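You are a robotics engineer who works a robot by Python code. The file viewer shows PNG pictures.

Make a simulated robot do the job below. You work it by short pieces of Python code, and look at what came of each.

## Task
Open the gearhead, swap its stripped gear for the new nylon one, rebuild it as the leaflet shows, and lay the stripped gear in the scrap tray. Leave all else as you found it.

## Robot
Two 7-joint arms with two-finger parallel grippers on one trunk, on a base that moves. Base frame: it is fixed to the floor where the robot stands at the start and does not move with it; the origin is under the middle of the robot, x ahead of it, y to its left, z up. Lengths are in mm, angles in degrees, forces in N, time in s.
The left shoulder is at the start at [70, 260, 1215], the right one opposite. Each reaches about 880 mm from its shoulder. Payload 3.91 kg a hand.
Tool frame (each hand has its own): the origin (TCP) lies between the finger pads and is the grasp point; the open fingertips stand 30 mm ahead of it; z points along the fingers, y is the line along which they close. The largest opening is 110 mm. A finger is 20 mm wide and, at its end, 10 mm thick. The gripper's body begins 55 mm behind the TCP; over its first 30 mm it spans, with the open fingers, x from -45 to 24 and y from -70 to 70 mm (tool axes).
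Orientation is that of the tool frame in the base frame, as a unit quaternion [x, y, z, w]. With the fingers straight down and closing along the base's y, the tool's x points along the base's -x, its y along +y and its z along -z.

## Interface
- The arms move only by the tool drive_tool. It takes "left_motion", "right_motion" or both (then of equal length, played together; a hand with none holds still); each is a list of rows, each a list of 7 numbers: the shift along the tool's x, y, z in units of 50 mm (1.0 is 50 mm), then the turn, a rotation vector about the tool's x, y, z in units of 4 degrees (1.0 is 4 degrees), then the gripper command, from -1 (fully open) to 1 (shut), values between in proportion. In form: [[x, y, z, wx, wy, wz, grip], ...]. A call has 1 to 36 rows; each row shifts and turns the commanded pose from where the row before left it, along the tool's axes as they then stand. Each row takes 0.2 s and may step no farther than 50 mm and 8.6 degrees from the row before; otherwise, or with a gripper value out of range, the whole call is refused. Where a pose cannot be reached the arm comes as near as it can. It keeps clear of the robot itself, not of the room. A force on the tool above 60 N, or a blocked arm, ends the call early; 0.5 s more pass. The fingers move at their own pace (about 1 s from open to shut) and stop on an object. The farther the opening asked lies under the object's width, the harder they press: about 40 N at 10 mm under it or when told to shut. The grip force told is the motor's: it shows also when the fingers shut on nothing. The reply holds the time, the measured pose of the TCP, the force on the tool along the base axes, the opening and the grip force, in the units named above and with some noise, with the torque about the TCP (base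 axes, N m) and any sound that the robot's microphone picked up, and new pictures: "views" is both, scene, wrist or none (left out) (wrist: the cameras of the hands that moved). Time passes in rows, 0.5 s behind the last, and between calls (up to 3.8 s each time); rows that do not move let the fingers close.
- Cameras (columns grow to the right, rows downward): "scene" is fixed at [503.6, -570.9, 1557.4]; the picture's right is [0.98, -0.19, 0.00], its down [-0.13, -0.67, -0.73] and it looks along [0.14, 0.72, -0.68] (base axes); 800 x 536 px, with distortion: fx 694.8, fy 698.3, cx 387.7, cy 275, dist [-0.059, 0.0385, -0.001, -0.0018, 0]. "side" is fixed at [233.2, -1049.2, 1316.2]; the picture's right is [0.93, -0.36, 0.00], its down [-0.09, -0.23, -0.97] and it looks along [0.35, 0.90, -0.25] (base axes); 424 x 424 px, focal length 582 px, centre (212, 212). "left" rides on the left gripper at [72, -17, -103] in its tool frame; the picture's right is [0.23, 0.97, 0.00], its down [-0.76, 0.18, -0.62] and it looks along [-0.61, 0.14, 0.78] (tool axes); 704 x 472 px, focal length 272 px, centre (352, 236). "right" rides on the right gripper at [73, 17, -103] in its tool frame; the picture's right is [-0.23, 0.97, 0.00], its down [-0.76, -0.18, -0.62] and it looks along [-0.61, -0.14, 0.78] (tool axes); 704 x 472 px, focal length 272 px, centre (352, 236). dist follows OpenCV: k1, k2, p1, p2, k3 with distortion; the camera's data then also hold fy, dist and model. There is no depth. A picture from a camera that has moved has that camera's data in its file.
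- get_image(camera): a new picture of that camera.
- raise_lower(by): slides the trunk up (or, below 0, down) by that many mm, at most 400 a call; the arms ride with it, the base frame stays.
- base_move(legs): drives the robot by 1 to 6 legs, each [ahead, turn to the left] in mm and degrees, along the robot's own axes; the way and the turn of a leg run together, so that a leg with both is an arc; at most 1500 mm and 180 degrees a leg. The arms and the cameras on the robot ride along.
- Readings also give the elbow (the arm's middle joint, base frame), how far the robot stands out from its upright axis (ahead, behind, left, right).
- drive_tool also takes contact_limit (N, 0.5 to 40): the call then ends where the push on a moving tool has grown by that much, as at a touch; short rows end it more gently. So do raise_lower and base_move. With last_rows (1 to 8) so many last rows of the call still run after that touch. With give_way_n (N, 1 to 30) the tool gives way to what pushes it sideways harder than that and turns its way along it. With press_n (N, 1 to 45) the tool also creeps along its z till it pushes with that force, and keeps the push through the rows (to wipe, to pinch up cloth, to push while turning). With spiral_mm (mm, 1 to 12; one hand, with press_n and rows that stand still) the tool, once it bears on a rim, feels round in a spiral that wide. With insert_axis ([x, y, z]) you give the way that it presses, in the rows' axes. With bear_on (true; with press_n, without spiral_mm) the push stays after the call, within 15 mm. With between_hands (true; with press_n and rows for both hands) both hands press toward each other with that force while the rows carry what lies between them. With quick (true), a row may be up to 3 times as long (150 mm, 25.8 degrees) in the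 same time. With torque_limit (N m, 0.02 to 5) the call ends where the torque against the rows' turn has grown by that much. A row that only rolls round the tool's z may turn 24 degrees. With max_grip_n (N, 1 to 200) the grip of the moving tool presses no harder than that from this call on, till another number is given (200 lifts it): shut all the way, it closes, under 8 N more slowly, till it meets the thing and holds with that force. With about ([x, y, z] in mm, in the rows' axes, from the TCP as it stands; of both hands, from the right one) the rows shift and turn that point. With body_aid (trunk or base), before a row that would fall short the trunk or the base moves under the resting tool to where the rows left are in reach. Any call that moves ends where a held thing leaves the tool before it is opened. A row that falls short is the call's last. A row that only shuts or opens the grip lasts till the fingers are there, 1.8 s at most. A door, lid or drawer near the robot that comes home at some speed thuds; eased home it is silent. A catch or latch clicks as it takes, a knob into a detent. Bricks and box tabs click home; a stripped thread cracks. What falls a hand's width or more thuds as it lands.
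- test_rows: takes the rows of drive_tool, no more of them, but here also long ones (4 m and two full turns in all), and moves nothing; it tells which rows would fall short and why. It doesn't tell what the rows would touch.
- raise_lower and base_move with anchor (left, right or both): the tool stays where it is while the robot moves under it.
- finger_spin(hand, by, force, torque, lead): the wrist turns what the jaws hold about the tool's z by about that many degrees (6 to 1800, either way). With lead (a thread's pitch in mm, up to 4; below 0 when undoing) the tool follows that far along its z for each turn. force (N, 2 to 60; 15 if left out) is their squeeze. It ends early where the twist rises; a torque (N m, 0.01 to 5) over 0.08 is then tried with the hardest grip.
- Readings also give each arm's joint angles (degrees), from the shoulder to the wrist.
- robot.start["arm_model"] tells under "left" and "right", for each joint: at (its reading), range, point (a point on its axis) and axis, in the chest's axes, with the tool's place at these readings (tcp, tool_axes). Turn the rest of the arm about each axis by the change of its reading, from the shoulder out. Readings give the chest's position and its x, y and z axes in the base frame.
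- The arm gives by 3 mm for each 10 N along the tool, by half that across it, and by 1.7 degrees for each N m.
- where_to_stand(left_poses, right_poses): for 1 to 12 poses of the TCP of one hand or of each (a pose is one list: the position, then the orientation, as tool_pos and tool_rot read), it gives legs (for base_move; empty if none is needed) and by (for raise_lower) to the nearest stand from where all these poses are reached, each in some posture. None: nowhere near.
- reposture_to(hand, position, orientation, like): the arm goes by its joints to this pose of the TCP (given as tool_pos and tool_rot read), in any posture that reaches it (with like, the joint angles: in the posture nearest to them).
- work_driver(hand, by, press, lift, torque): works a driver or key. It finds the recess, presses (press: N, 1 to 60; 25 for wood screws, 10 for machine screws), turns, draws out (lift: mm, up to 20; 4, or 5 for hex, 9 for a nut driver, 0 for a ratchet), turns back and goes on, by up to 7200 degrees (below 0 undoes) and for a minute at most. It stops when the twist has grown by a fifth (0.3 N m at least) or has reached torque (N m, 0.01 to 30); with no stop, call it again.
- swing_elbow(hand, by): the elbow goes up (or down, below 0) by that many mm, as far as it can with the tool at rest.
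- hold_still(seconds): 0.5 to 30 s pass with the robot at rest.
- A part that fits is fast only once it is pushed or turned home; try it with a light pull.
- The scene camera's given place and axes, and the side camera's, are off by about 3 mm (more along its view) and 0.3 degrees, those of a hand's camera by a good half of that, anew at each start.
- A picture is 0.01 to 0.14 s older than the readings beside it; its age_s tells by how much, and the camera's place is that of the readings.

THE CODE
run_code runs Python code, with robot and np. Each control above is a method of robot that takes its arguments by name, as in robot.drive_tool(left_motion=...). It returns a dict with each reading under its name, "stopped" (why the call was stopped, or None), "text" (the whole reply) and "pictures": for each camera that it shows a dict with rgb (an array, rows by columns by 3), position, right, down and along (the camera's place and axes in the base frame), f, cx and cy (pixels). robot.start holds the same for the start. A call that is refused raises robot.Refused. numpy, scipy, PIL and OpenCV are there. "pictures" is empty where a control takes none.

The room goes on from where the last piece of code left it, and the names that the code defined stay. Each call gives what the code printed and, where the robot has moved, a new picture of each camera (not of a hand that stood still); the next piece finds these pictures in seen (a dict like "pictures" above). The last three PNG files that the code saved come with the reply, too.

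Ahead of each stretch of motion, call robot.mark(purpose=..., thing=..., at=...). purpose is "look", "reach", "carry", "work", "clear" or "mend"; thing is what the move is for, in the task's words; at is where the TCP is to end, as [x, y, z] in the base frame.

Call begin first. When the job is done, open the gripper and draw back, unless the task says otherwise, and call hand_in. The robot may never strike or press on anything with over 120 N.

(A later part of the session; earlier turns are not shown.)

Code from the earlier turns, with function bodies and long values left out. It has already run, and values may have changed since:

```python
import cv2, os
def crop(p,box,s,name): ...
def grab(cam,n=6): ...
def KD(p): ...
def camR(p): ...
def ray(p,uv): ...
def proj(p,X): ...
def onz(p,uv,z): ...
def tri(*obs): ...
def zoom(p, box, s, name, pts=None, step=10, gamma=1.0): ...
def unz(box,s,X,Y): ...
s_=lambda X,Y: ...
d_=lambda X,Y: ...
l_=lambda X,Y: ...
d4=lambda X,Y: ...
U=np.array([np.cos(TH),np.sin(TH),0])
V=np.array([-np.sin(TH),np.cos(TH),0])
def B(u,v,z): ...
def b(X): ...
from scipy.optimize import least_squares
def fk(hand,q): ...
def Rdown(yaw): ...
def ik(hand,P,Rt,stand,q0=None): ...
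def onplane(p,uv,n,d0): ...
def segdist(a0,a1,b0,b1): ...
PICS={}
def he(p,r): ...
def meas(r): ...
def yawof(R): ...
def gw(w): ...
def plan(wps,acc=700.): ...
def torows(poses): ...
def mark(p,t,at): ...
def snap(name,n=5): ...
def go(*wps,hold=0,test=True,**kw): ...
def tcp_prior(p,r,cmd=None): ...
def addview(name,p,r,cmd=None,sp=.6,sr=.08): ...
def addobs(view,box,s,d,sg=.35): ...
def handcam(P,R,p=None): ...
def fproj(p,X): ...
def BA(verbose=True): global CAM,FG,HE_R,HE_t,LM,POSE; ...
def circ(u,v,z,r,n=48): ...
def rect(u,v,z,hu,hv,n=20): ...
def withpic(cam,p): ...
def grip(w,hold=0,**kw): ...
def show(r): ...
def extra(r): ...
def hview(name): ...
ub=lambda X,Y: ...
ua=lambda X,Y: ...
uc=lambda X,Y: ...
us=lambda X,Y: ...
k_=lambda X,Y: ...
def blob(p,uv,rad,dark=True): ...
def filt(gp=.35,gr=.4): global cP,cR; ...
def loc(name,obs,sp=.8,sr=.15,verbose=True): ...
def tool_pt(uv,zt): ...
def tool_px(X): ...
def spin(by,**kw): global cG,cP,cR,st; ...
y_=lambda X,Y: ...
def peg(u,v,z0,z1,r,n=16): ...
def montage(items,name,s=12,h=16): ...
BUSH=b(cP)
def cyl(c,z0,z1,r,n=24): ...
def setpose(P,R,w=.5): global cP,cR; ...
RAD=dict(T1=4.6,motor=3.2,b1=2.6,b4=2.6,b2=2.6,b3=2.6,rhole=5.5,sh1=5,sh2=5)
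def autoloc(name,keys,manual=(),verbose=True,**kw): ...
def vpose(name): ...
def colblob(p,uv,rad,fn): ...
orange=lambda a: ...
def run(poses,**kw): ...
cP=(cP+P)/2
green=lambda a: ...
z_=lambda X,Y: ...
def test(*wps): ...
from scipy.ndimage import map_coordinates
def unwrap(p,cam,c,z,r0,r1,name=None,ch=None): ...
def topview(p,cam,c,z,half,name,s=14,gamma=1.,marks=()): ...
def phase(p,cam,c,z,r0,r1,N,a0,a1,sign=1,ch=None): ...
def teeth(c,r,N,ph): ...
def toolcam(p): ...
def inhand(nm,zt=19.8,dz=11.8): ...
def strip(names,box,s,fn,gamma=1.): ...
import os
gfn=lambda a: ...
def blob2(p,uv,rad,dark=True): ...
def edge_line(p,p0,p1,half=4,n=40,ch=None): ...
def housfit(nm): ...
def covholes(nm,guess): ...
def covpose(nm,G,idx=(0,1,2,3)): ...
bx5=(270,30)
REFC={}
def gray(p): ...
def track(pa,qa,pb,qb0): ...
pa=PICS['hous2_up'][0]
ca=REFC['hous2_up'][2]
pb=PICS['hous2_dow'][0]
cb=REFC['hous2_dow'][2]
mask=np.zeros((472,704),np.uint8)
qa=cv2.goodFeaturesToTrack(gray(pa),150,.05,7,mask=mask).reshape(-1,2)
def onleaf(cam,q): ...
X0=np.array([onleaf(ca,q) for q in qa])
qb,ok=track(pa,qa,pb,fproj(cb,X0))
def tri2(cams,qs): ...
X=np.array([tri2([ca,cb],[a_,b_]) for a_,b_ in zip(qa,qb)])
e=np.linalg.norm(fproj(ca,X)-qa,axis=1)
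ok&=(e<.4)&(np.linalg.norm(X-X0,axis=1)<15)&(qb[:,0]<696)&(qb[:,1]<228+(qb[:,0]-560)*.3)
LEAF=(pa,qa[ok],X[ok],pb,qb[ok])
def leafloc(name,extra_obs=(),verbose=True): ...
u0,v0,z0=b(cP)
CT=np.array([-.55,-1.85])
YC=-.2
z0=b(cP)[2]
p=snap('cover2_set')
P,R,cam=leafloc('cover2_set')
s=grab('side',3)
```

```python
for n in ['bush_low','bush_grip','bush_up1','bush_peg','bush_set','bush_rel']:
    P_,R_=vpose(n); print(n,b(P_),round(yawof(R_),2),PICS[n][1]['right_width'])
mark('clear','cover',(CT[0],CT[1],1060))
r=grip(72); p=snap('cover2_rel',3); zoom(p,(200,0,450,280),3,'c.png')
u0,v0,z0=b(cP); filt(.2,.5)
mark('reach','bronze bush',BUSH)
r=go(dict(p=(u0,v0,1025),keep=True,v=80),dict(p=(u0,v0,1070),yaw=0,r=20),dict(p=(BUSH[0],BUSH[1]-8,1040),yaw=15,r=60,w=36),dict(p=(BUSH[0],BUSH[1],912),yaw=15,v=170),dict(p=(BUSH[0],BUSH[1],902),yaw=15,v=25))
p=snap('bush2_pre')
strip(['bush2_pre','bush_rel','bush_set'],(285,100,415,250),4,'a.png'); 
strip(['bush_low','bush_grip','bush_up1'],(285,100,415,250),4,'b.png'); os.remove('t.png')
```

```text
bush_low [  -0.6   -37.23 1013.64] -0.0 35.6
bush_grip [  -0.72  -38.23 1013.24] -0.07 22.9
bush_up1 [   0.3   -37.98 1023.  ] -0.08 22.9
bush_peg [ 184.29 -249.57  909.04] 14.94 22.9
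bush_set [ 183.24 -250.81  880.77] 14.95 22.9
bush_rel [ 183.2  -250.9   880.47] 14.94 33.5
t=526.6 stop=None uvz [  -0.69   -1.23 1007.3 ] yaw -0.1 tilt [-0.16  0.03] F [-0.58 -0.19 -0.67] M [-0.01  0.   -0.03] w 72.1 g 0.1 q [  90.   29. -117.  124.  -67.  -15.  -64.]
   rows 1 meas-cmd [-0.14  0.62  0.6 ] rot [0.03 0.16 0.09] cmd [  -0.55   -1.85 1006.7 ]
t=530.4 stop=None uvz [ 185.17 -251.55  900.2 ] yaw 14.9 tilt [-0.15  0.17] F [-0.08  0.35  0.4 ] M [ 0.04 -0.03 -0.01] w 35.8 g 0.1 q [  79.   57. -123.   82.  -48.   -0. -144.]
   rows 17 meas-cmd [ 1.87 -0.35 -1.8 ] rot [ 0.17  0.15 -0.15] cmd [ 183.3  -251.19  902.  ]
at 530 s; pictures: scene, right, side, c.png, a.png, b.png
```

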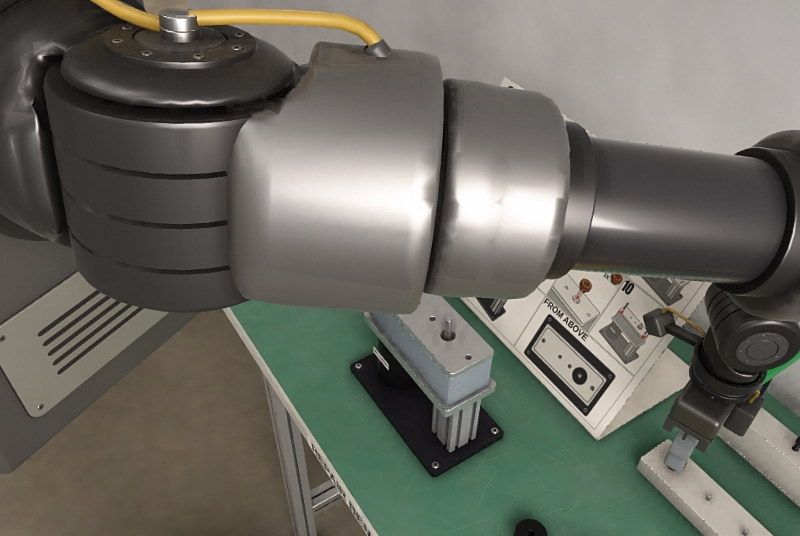

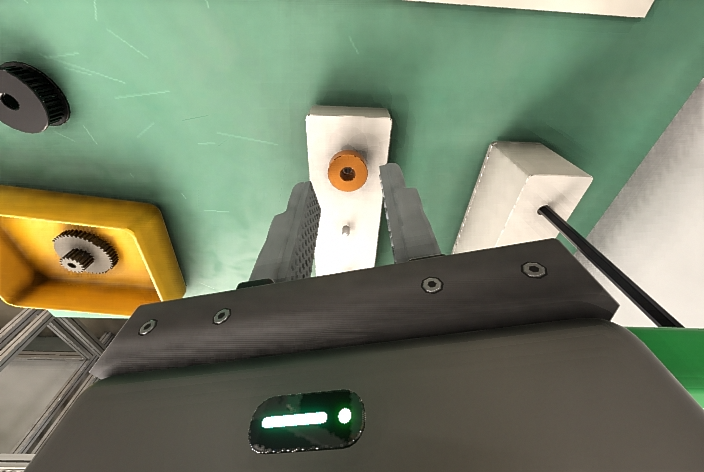

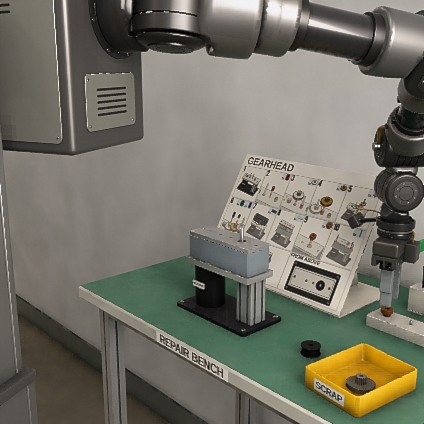

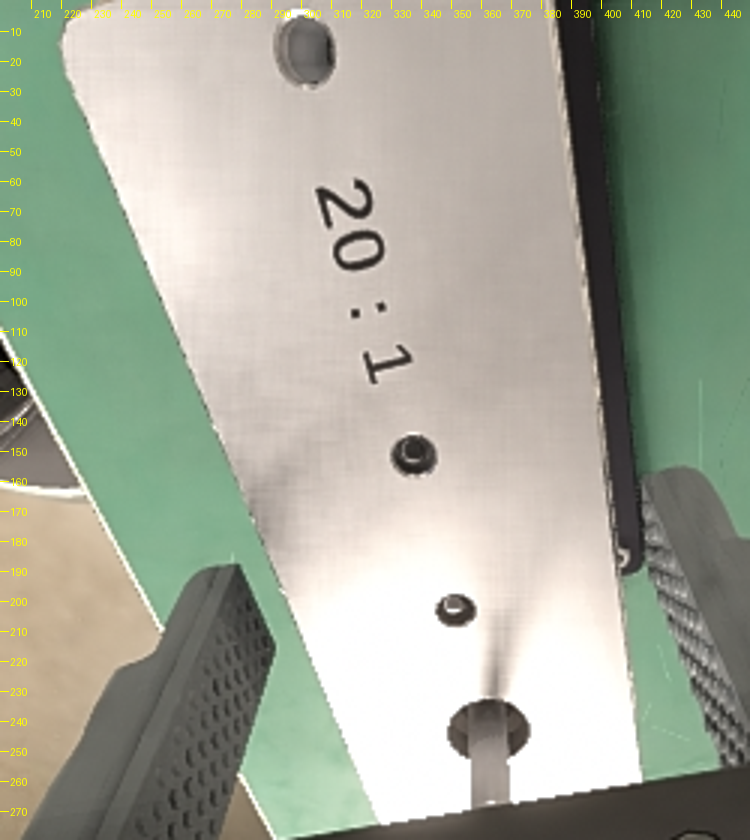

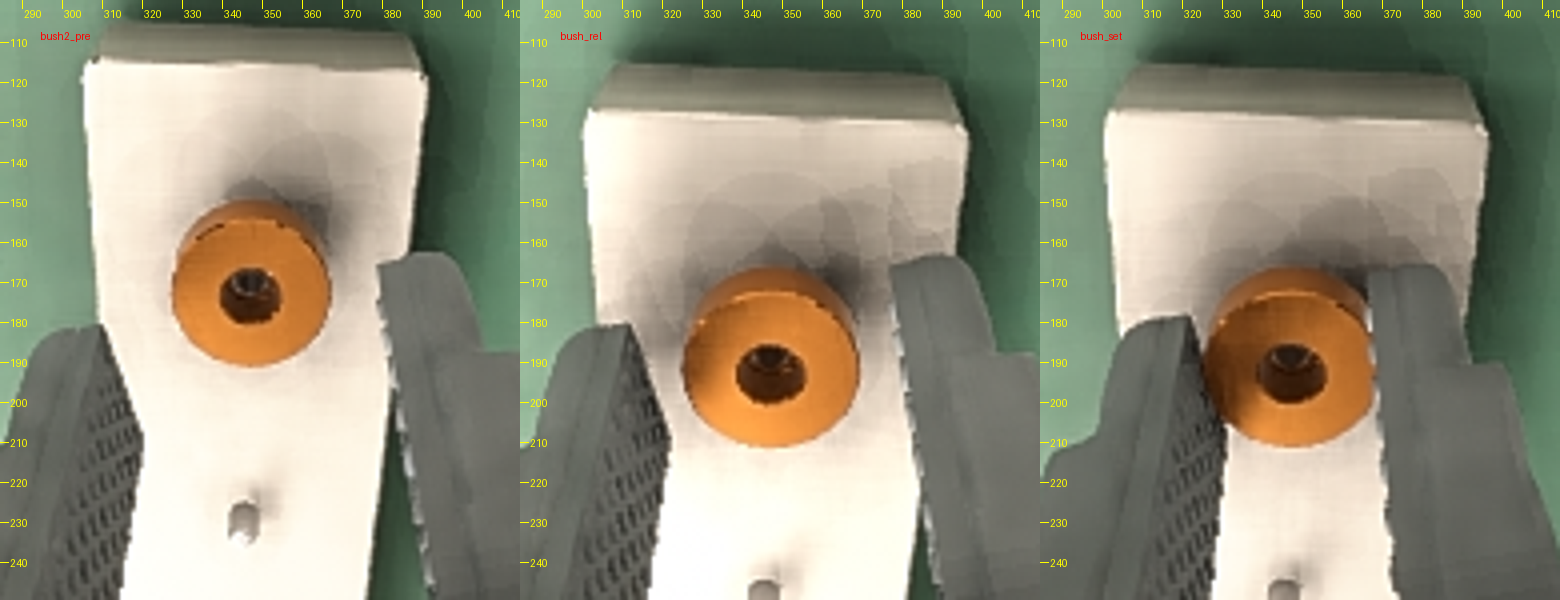

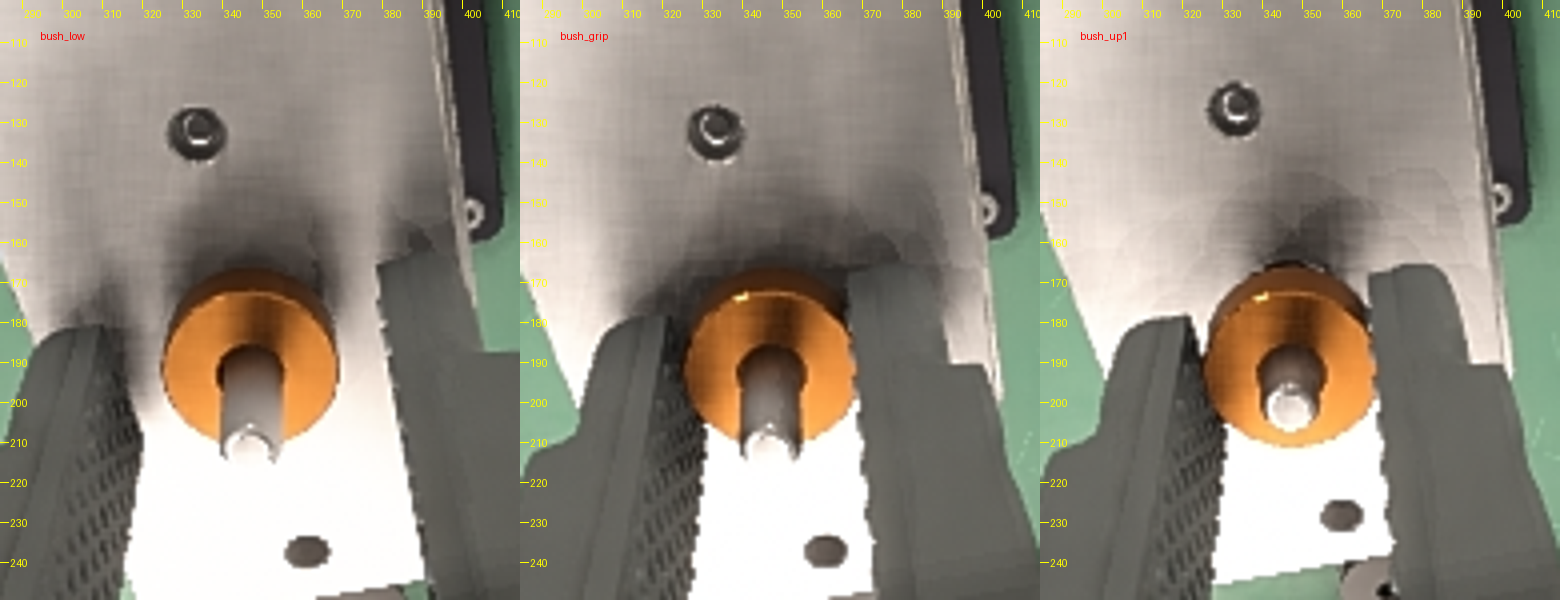

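```python
ofn=lambda a: np.clip(((a[...,0]-a[...,2])/(a[...,0]+10)-.35)/.15,0,1)
P,R=vpose('bush2_pre'); pp=PICS['bush2_pre'][0]; cam=handcam(P,R,pp); c=b(onz(cam,colblob(pp,(347.5,170.5),26,ofn),853))
Pr,Rr=vpose('bush_rel'); pr=PICS['bush_rel'][0]; qr=colblob(pr,(347.5,189),28,ofn); c0=b(onz(handcam(Pr,Rr,pr),qr,853)); tg=b(Pr)+c-c0; print(b(P),c,c0,tg)
setpose(cP+.7*(P-cP),R)
r=go(dict(p=(tg[0],tg[1],888),yaw=15,v=50),dict(p=(tg[0],tg[1],881),yaw=15,v=22),contact_limit=4)
p=snap('bush2_low'); q=colblob(p,(347.5,189),28,ofn); t=tool_pt(q,27.5)-tool_pt(qr,27.5); print(q,qr,t)
if abs(t[1])<1.3 and abs(t[0])<2:
    r=grip(0,max_grip_n=200); p=snap('bush2_grip'); strip(['bush2_low','bush2_grip','bush_set'],(305,140,395,230),6,'a.png')
else: strip(['bush2_low','bush_rel'],(305,140,395,230),6,'a.png')
os.remove('t.png')
```

```text
[ 184.75 -251.53  900.96] [ 184.03 -249.01  853.  ] [ 182.9  -249.74  853.  ] [ 184.33 -250.18  880.47]
t=531.8 stop=None uvz [ 183.15 -249.04  879.4 ] yaw 15.3 tilt [ 0.24 -0.09] F [ 0.72 -0.07  0.4 ] M [-0.02 -0.    0.02] w 35.8 g 0.1 q [  77.   55. -125.   80.  -44.   -0. -144.]
   rows 4 meas-cmd [-1.18  1.14 -1.6 ] rot [-0.09 -0.24  0.31] cmd [ 184.33 -250.18  881.  ]
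[348.5  191.12] [347.41 189.13] [-1.32  0.29  0.  ]
t=532.5 stop=None uvz [ 183.33 -249.11  879.2 ] yaw 15.3 tilt [ 0.24 -0.09] F [-0.09 -0.17 -0.09] M [ 0.    0.01 -0.03] w 22.9 g 39.5 q [  77.   55. -125.   79.  -44.   -0. -144.]
   rows 1 meas-cmd [-1.    1.07 -1.8 ] rot [-0.09 -0.24  0.31] cmd [ 184.33 -250.18  881.  ]
at 533 s; pictures: scene, right, side, a.png
```

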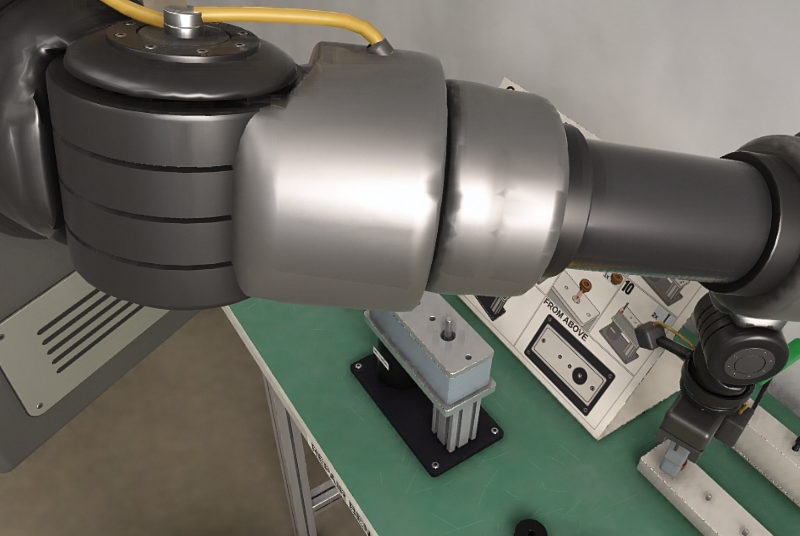

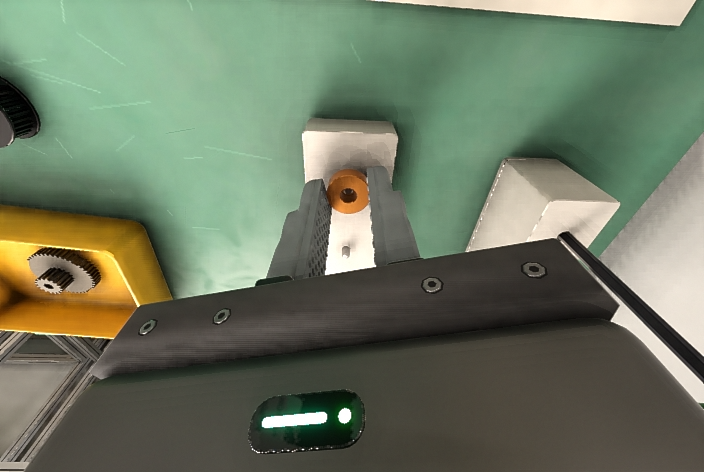

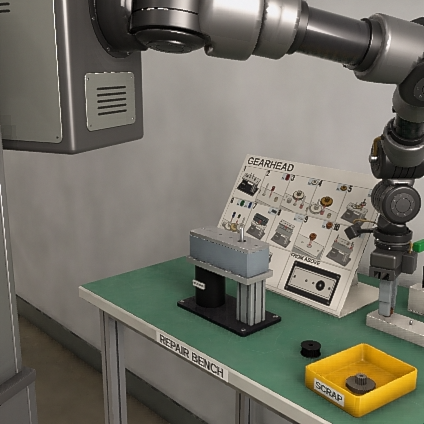

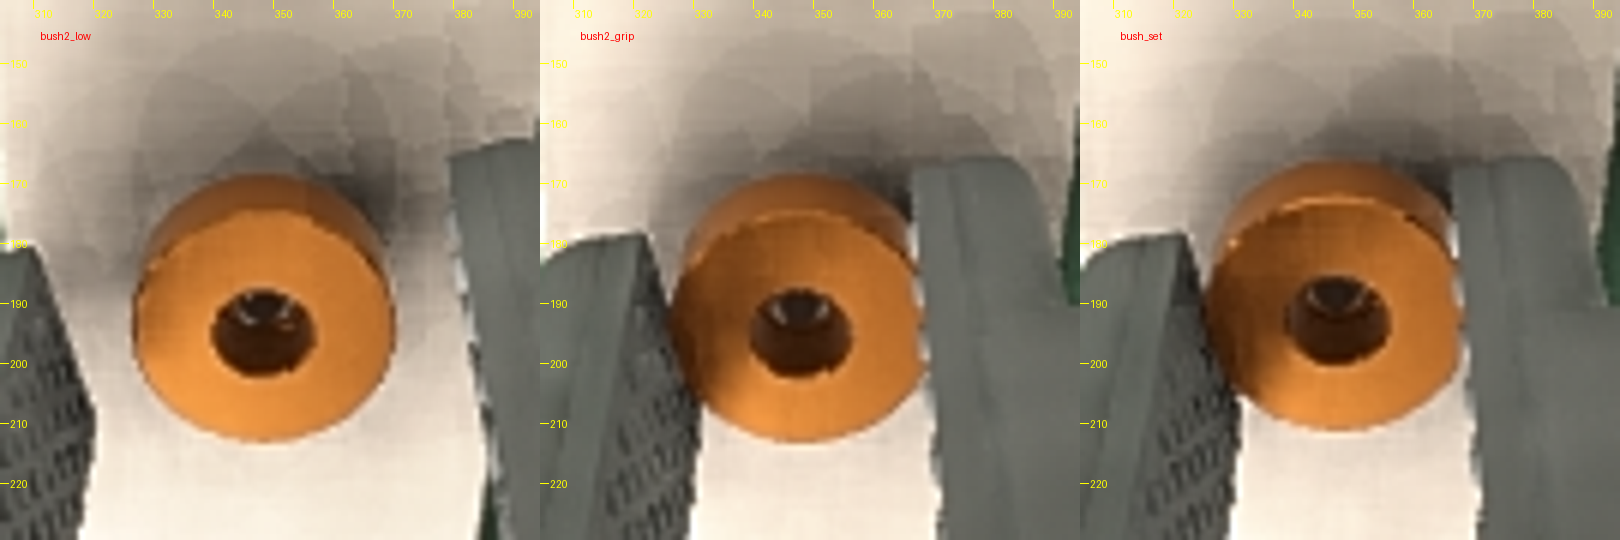

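```python
print(b(LM['shaft2']),b(LM['holeC']),b(LM['hole1']),b(LM['hole2']),RAD)
u0,v0,z0=b(cP); UT=np.array([-.65,-37.45])
mark('carry','bronze bush',(UT[0],UT[1],1012))
r=go(dict(p=(u0,v0,z0+14),keep=True,v=50),dict(p=(u0,v0-5,1030),yaw=15,r=50),dict(p=(UT[0],UT[1],1092),yaw=0,r=20),dict(p=(UT[0],UT[1],1062),yaw=0,v=80),dict(p=(UT[0],UT[1],1052),yaw=0,v=20),hold=1)
p=snap('bush2_pin')
P,R,cam=autoloc('bush2_pin',['holeA','holeB'],[])
zoom(p,(280,20,420,240),5,'a.png',pts=np.vstack([fproj(cam,LM[k]) for k in ['holeA','holeB','holeC','hole2','b3','shaft2']]))
s=grab('side',3); zoom(s,(205,195,285,265),11,'b.png')
_=autoloc('bush_grip',['holeA','holeB','hole2'],[]); _=autoloc('bush_up1',['holeA','holeB','hole2'],[])
```

```text
[  -0.89  -37.78 1007.37] [ -0.6  -38.05 981.3 ] [ -0.5  74.1 981.3] [ -0.75 -75.55 981.3 ] {'T1': 4.6, 'motor': 3.2, 'b1': 2.6, 'b4': 2.6, 'b2': 2.6, 'b3': 2.6, 'rhole': 5.5, 'sh1': 5, 'sh2': 5}
t=536.3 stop=None uvz [  -2.64  -38.15 1051.7 ] yaw 0.5 tilt [0.19 0.13] F [-0.32  0.55 -0.5 ] M [-0.01 -0.02  0.  ] w 22.9 g 40.1 q [  96.   36. -116.  134.  -70.  -12.  -62.]
   rows 18 meas-cmd [-1.99 -0.7  -0.3 ] rot [ 0.13 -0.19  0.46] cmd [  -0.65  -37.45 1052.  ]
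Traceback (most recent call last):
  File "code142", line 6, in <module>
    P,R,cam=autoloc('bush2_pin',['holeA','holeB'],[])
            ~~~~~~~^^^^^^^^^^^^^^^^^^^^^^^^^^^^^^^^^^
  File "code66", line 10, in autoloc
    rad=RAD[k]*271.5/((LM[k]-cam['position'])@cam['along'])
        ~~~^^^
KeyError: 'holeA'
at 536 s; pictures: scene, right, side
```

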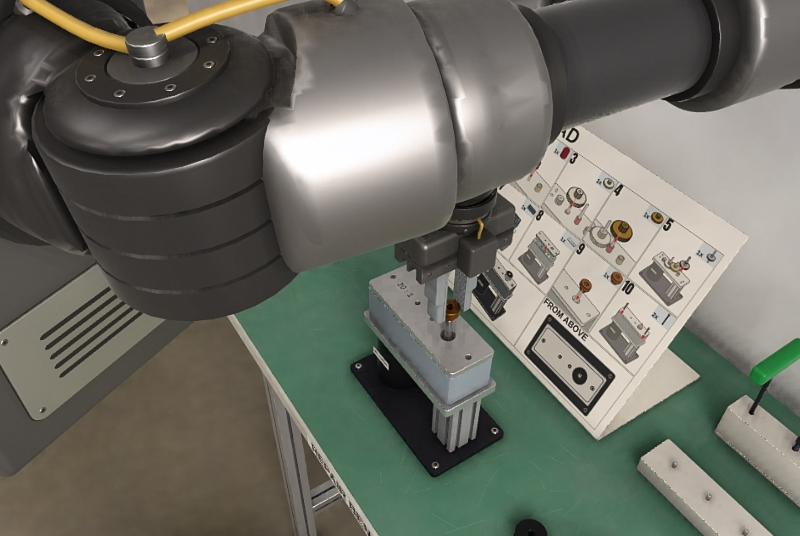

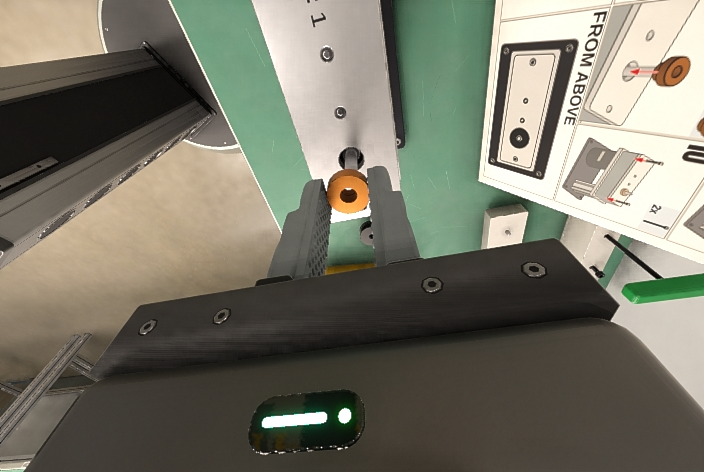

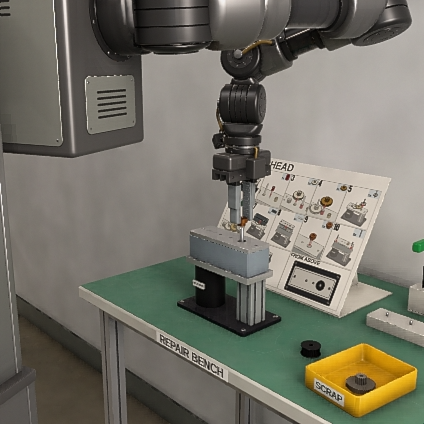

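```python
def ringfit(p,cam,c,z,r,a0=0,a1=360,half=1.3,sign=1,fixr=False):
    g=cv2.GaussianBlur(p['rgb'].astype(float).mean(2),(0,0),.5); c=np.array(c[:2],float)
    for it in range(3):
        th=np.radians(np.arange(a0,a1,6)); rs=np.arange(r-half,r+half+.01,.1); pts=[];ws=[]
        for t in th:
            X=np.array([B(c[0]+x*np.cos(t),c[1]+x*np.sin(t),z) for x in rs]); q=fproj(cam,X); v=map_coordinates(g,[q[:,1],q[:,0]],order=1)
            dv=sign*np.gradient(v); w=np.clip(dv-.5*dv.max(),0,None)
            if w.sum()>0: rr=(w*rs).sum()/w.sum(); pts.append(c+rr*np.array([np.cos(t),np.sin(t)])); ws.append(min(dv.max(),6))
        pts=np.array(pts); ws=np.array(ws)/np.mean(ws)
        s=least_squares(lambda x: np.r_[ws*(np.linalg.norm(pts-x[:2],axis=1)-x[2]),(x[2]-r)*(20 if fixr else .3)],[*c,r],loss='soft_l1',f_scale=.12); c=s.x[:2]
    return fproj(cam,B(c[0],c[1],z))[0],c,s.x[2]
def coverloc(name,keys=('holeA','holeB'),useleaf=True,verbose=True):
    p,r,_,_=PICS[name]; P,R=tcp_prior(p,r); cam=handcam(P,R,p)
    if useleaf: P,R,cam=leafloc(name,verbose=verbose)
    for it in range(2):
        obs=[]
        for k in keys:
            q=fproj(cam,LM[k])[0]
            if not(10<q[1]<262): continue
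            uv,c,rr=ringfit(p,cam,b(LM[k]),981.3,3.4 if k!='holeC' else 8.2,*( (0,360) if k!='holeC' else (20,160)))
            if verbose and it==0: print('  ',k,c-b(LM[k])[:2],'r %.2f'%rr)
            obs.append((LM[k],uv,.2))
        P,R,cam=leafloc(name,obs,verbose=verbose and it==1) if useleaf else loc(name,obs,verbose=verbose and it==1)
    return P,R,cam
_=coverloc('bush_grip',('holeA','holeB','hole2')); _=coverloc('cover2_rel',('holeA','holeB','hole1'))
P,R,cam=coverloc('bush2_pin')
p=PICS['bush2_pin'][0]
zoom(p,(280,20,420,240),5,'a.png',pts=np.vstack([fproj(cam,LM[k]) for k in ['holeA','holeB','holeC','hole2','b3','shaft2']]))
s=grab('side',3); zoom(s,(205,195,285,265),11,'b.png')
```

```text
bush_grip leafloc [  -0.44  -37.8  1012.93] yaw -0.02 tilt [ 0.04 -0.24] n 23 rms 0.77 prior [  -0.72  -38.23 1013.24]
   holeA [0.09 0.26] r 3.44
   holeB [0.14 0.35] r 3.32
   hole2 [-0.02  0.71] r 3.49
bush_grip leafloc [  -0.36  -38.01 1013.44] yaw 0.02 tilt [-0.06 -0.22] n 22 rms 0.74 prior [  -0.72  -38.23 1013.24]
cover2_rel leafloc [  -0.76   -1.52 1006.5 ] yaw -0.13 tilt [-0.19  0.04] n 29 rms 0.09 prior [  -0.75   -1.39 1006.77]
   holeA [ 0.25 -0.22] r 3.50
   holeB [ 0.18 -0.38] r 3.59
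   hole1 [0.32 0.04] r 3.54
cover2_rel leafloc [  -1.15   -1.49 1005.92] yaw -0.09 tilt [-0.03 -0.01] n 29 rms 0.14 prior [  -0.75   -1.39 1006.77]
bush2_pin leafloc [  -2.54  -37.97 1051.03] yaw 0.50 tilt [0.11 0.17] n 25 rms 0.61 prior [  -2.51  -38.37 1051.86]
   holeA [-0.34 -0.34] r 3.43
   holeB [-0.47 -0.27] r 3.43
bush2_pin leafloc [  -2.15  -37.61 1050.94] yaw 0.41 tilt [0.04 0.12] n 23 rms 0.53 prior [  -2.51  -38.37 1051.86]
at 536 s; pictures: a.png, b.png
```

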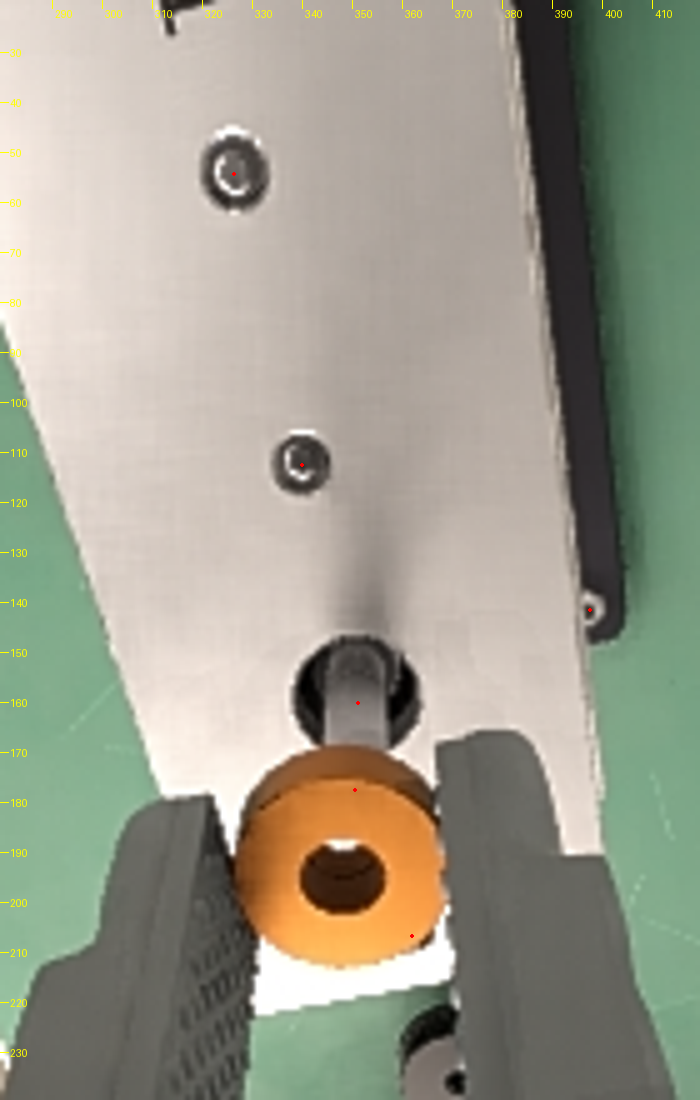

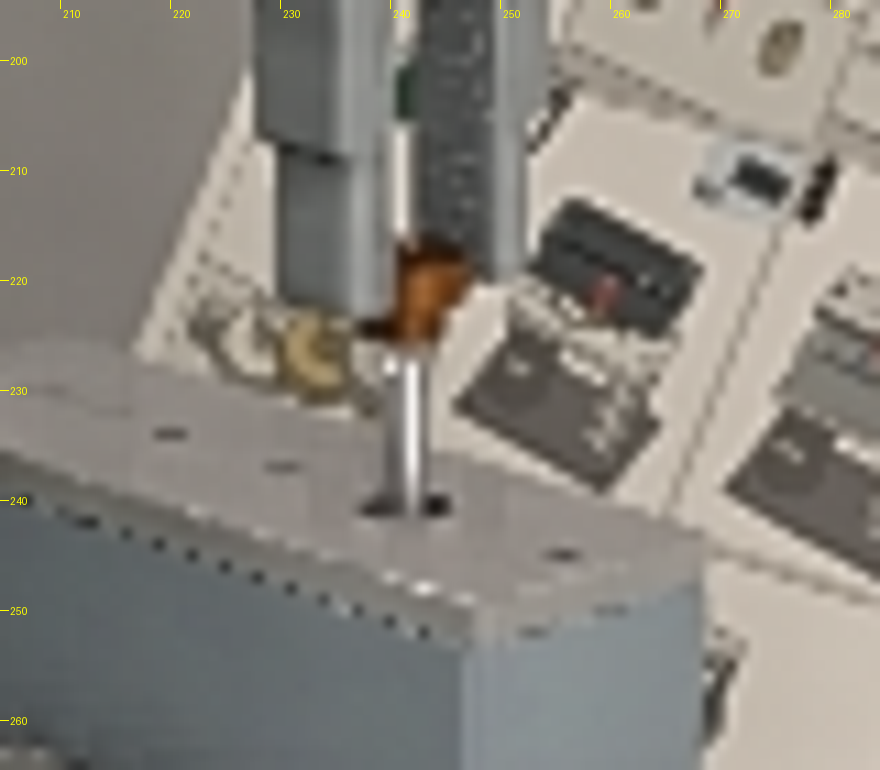

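```python
UT=np.array([-.55,-37.4])
setpose(cP+.75*(P-cP),R,.7); z0=b(cP)[2]
r=go(dict(p=(UT[0],UT[1],z0-2),yaw=0,v=7),dict(p=(UT[0],UT[1],1041),yaw=0,v=10),dict(p=(UT[0],UT[1],1023.5),yaw=0,v=22),contact_limit=5)
p=snap('bush2_mid')
P,R,cam=coverloc('bush2_mid')
zoom(p,(280,20,420,240),5,'a.png',pts=np.vstack([fproj(cam,LM[k]) for k in ['holeA','holeB','holeC','hole2','b3','shaft2']]))
s=grab('side',3); zoom(s,(205,195,285,265),11,'b.png')
```

```text
t=538.8 stop=None uvz [  -3.61  -37.88 1023.6 ] yaw -0.0 tilt [0.09 0.06] F [ 0.74  0.25 -0.4 ] M [-0.01  0.04  0.  ] w 22.9 g 39.9 q [  91.   35. -116.  131.  -69.  -16.  -64.]
   rows 10 meas-cmd [-3.06 -0.48  0.1 ] rot [ 0.06 -0.09 -0.02] cmd [  -0.55  -37.4  1023.5 ]
bush2_mid leafloc [  -2.17  -37.24 1023.01] yaw -0.04 tilt [0.11 0.1 ] n 25 rms 0.70 prior [  -2.91  -37.7  1023.63]
   holeA [-0.18  0.16] r 3.45
   holeB [-0.16  0.29] r 3.41
bush2_mid leafloc [  -1.9   -37.42 1023.2 ] yaw -0.03 tilt [0.03 0.12] n 24 rms 0.66 prior [  -2.91  -37.7  1023.63]
at 539 s; pictures: scene, right, side, a.png, b.png
```

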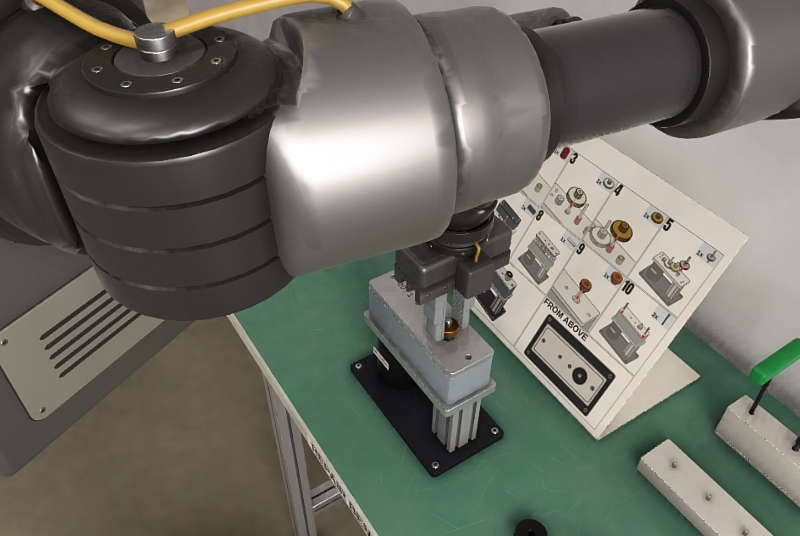

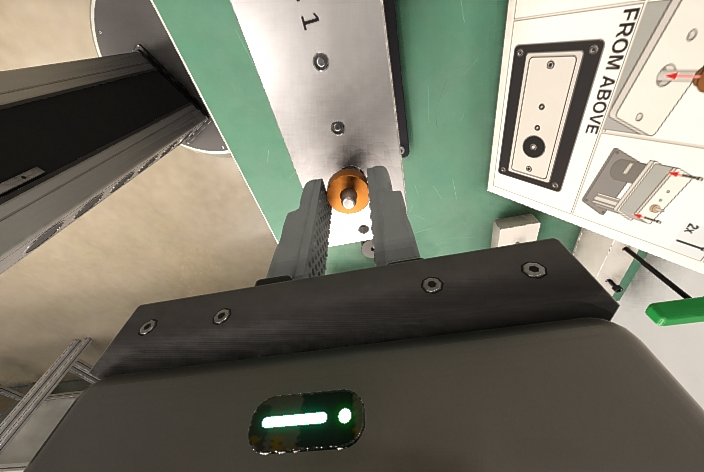

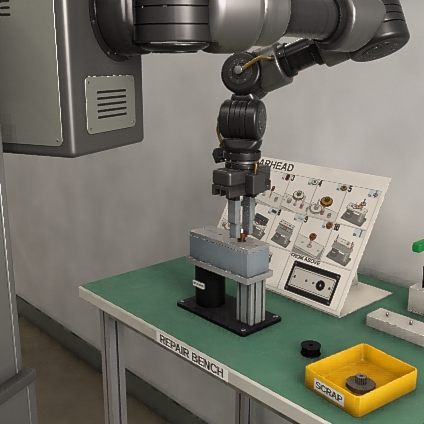

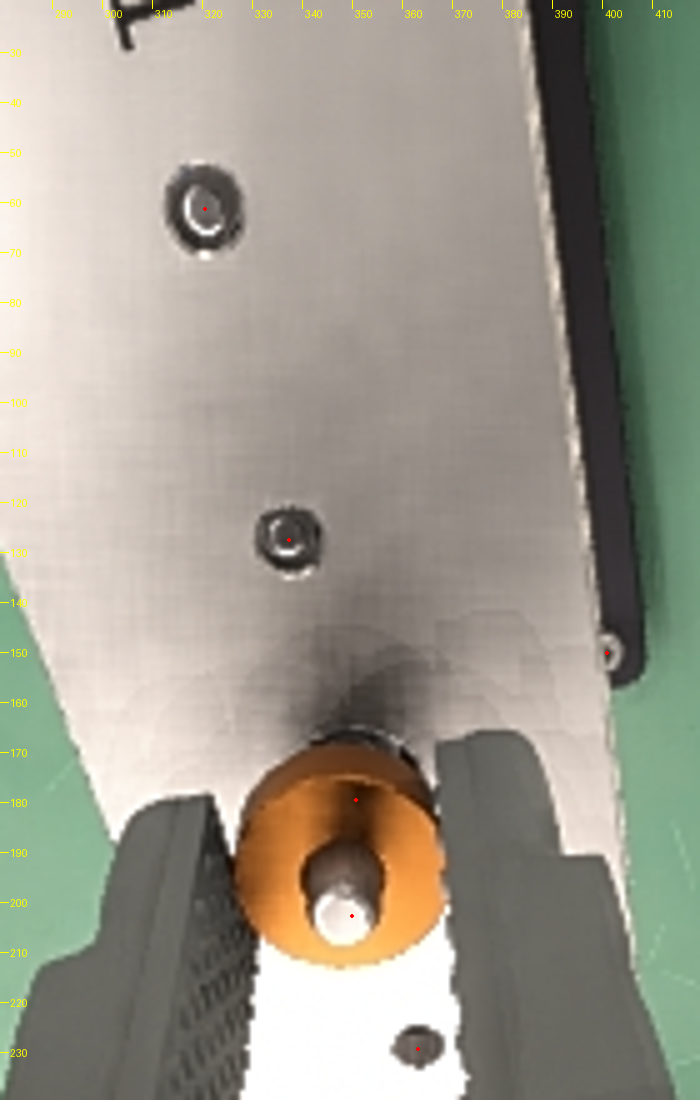

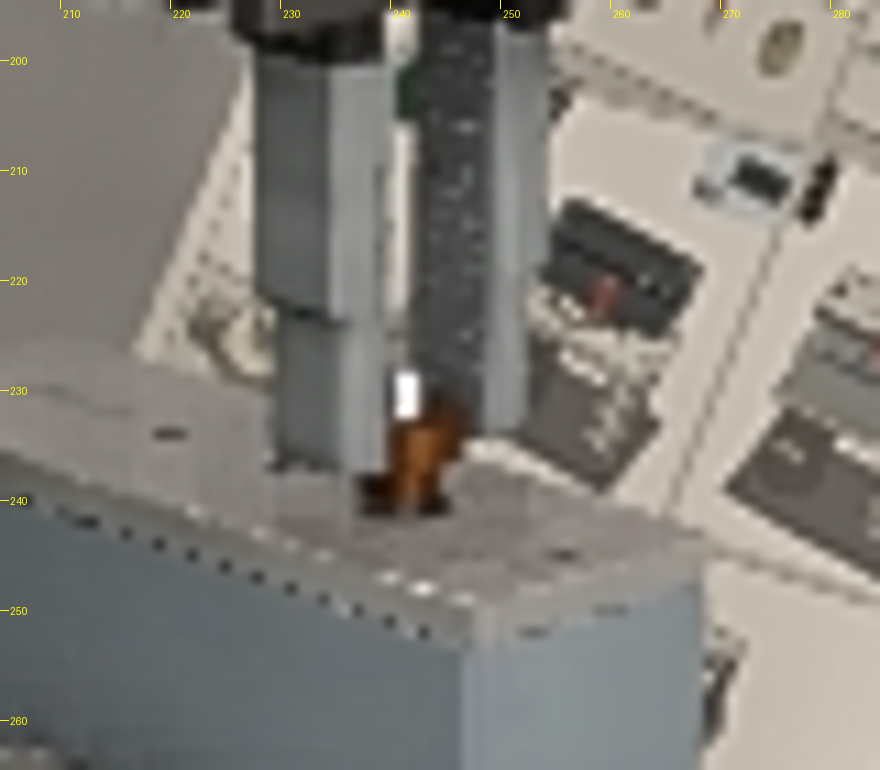

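```python
setpose(cP+.85*(P-cP),R,.7); z0=b(cP)[2]
r=go(dict(p=(UT[0],UT[1],z0-.8),yaw=0,v=4),dict(p=(UT[0],UT[1],1008),yaw=0,v=9),contact_limit=5)
p=snap('bush2_set')
P,R,cam=coverloc('bush2_set',('holeA','holeB','hole2'))
strip(['bush2_set','bush_grip'],(290,100,410,260),6,'a.png'); os.remove('t.png')
s=grab('side',3); zoom(s,(205,195,285,265),11,'b.png')
```

```text
t=541.0 stop=stopped in row 9 (right hand): the force on the tool changed by as much as was asked; the commanded pose now lies on the row's line, as far along as the tool got uvz [   0.94  -37.5  1013.3 ] yaw -0.3 tilt [-0.31 -0.35] F [-0.47  0.18 -0.3 ] M [0.01 0.01 0.  ] w 22.9 g 40.1 q [  92.   35. -118.  129.  -68.  -15.  -65.]
   rows 10 meas-cmd [ 1.49 -0.1   5.3 ] rot [-0.35  0.31 -0.27] cmd [  -0.55  -37.4  1013.3 ]
   TEXT ["stopped in row 9 (right hand): the force on the tool changed by as much as was asked; the commanded pose now lies on the row's line, as far along as the tool got"]
bush2_set leafloc [   0.58  -36.87 1012.99] yaw -0.14 tilt [-0.26 -0.34] n 23 rms 0.74 prior [   0.41  -37.5  1013.22]
   holeA [0.73 0.24] r 3.47
   holeB [0.67 0.37] r 3.31
   hole2 [0.58 0.66] r 3.50
bush2_set leafloc [   0.06  -37.06 1013.58] yaw -0.06 tilt [-0.25 -0.28] n 23 rms 0.77 prior [   0.41  -37.5  1013.22]
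at 541 s; pictures: scene, right, side, a.png, b.png
```

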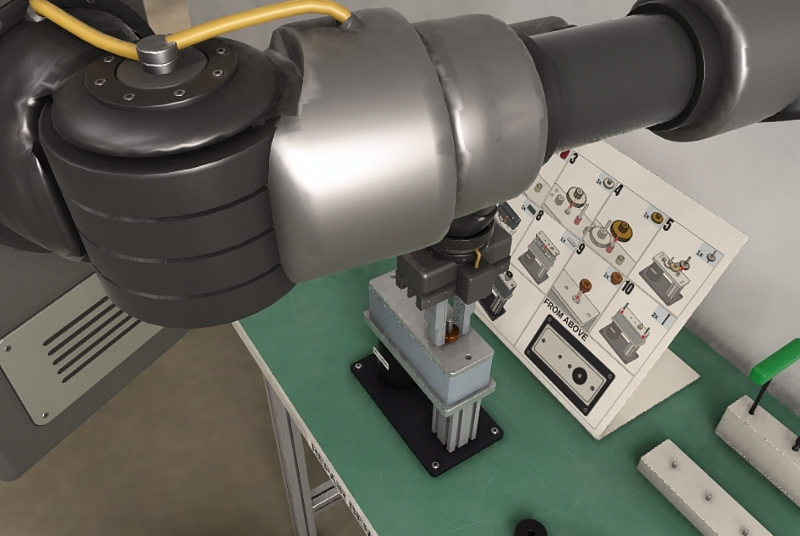

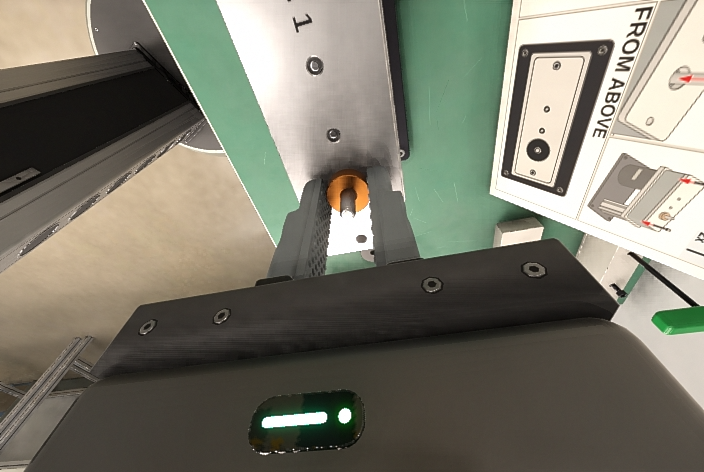

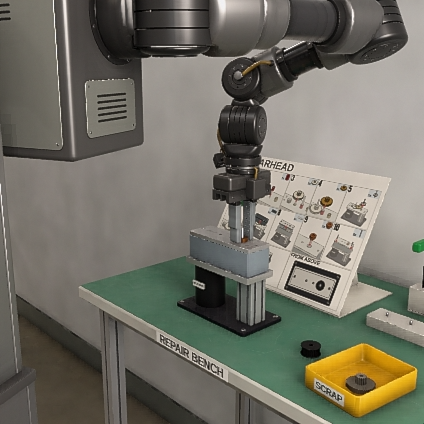

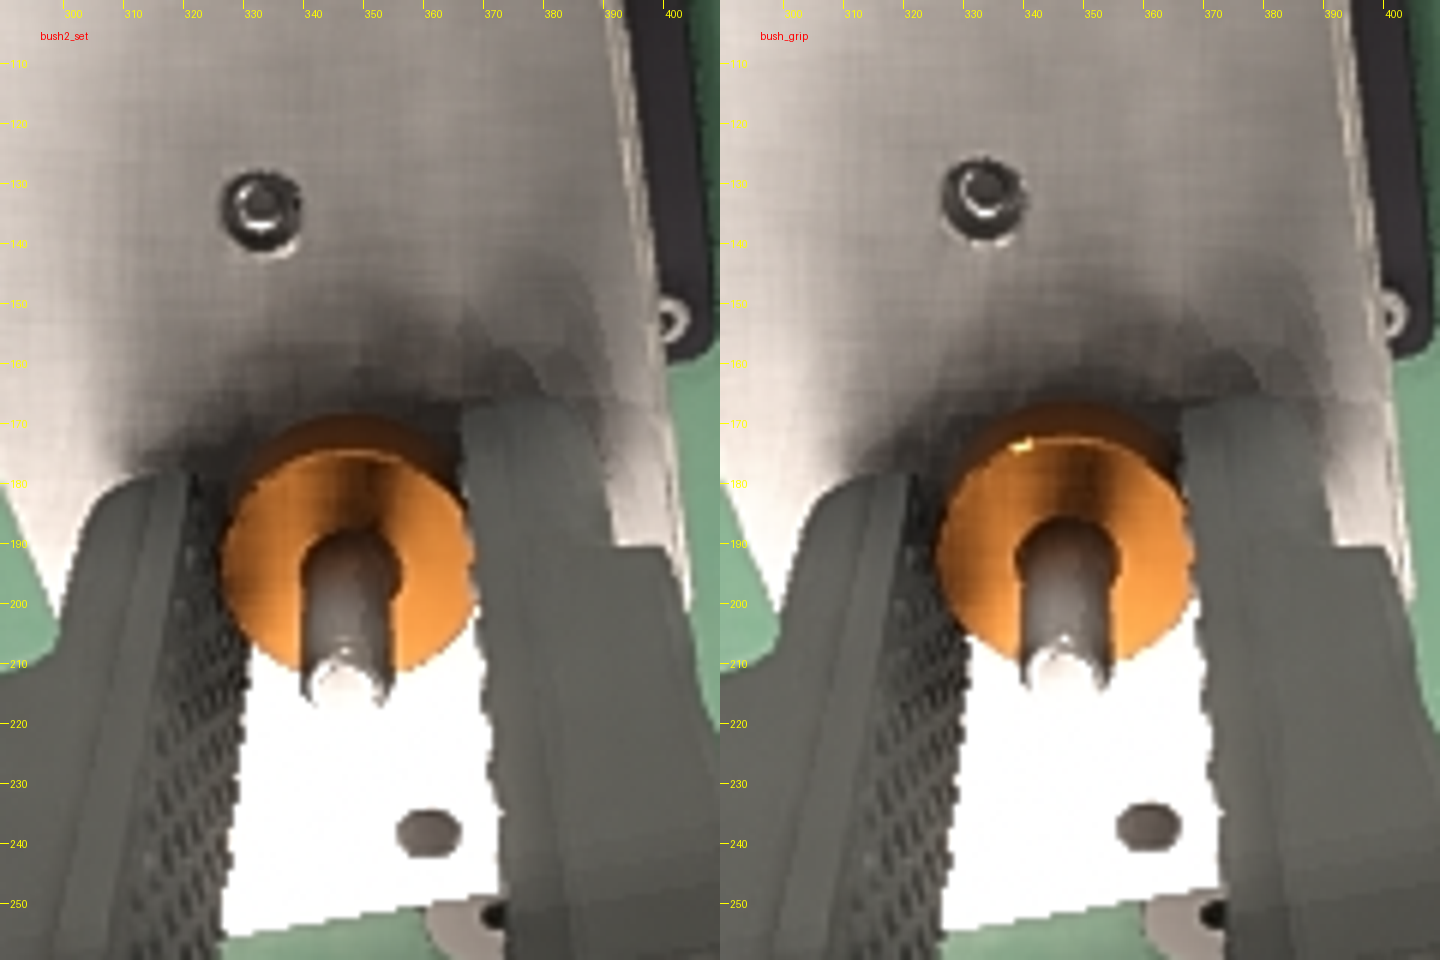

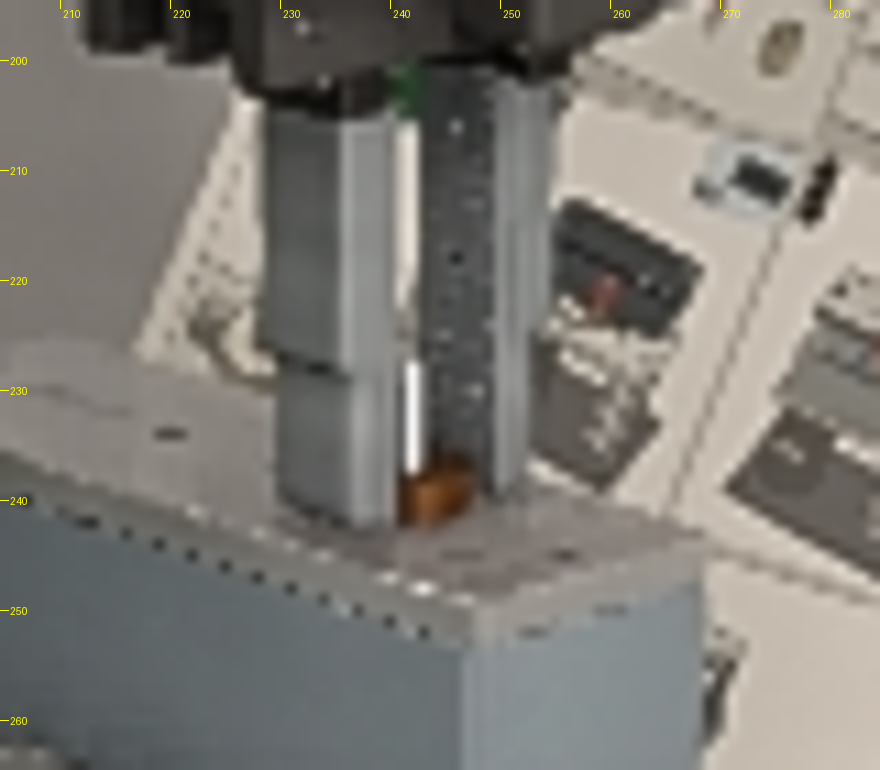

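```python
mark('clear','bronze bush',(UT[0],UT[1],1060))
r=grip(34); p=snap('bush2_rel')
strip(['bush2_rel','bush_low'],(290,100,410,260),5,'c.png')
for n in ['s2_pre','s2_touch','s2_spin','s2_spin2','s2_hole','s2_in','s2_rel','s1_pre','s1_low','s1_spin','s1_hole','s1_in','s1_rel']:
    P_,R_=vpose(n); print(n,b(P_),round(yawof(R_),2),np.degrees([R_[:,2]@U,R_[:,2]@V]),PICS[n][1]['right_width'],PICS[n][1]['right_grip_force'])
strip(['s2_spin2','s2_hole','s2_in','s2_rel'],(310,110,390,230),5,'a.png'); 
strip(['s1_spin','s1_hole','s1_in','s1_rel'],(310,110,390,230),5,'b.png'); os.remove('t.png')
```

```text
t=541.6 stop=None uvz [  -1.29  -37.17 1012.5 ] yaw -0.3 tilt [-0.16 -0.38] F [-0.26 -0.09  0.26] M [ 0.   -0.02  0.  ] w 33.4 g 0.1 q [  92.   35. -118.  130.  -68.  -16.  -65.]
   rows 1 meas-cmd [-0.74  0.23 -0.8 ] rot [-0.38  0.15 -0.27] cmd [  -0.55  -37.4  1013.3 ]
s2_pre [  -2.16  -77.13 1023.46] -0.11 [ 0.44 -0.01] 20.1 0.2
s2_touch [  -1.12  -75.18 1012.26] -0.11 [ 0.42 -0.04] 20.1 0.0
s2_spin [  -0.78  -74.94 1013.92] 80.74 [-0.38  0.33] 15.9 0.1
s2_spin2 [  -0.36  -74.69 1021.24] 81.21 [-0.6  -0.15] 8.8 14.3
s2_hole [ 297.59 -323.99  967.23] -0.09 [0.21 0.17] 8.8 13.9
s2_in [ 299.42 -320.87  913.36] 0.02 [0.16 0.17] 8.8 14.4
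s2_rel [ 299.29 -320.54  913.79] -0.09 [0.16 0.17] 17.9 0.0
s1_pre [   0.05   75.93 1026.51] 0.03 [-0.33 -0.08] 17.9 0.0
s1_low [  -0.12   72.74 1014.31] -0.08 [-0.27 -0.07] 17.9 0.1
s1_spin [  -1.7    75.33 1020.01] 90.61 [-0.13  0.12] 8.9 21.8
s1_hole [ 297.07 -365.34  966.93] 0.04 [ 0.11 -0.13] 8.9 22.6
s1_in [ 298.86 -365.25  913.33] 0.05 [ 0.13 -0.17] 8.9 22.6
s1_rel [ 298.04 -365.25  912.  ] 0.14 [ 0.11 -0.15] 18.0 0.0
at 542 s; pictures: scene, right, side, c.png, a.png, b.png
```

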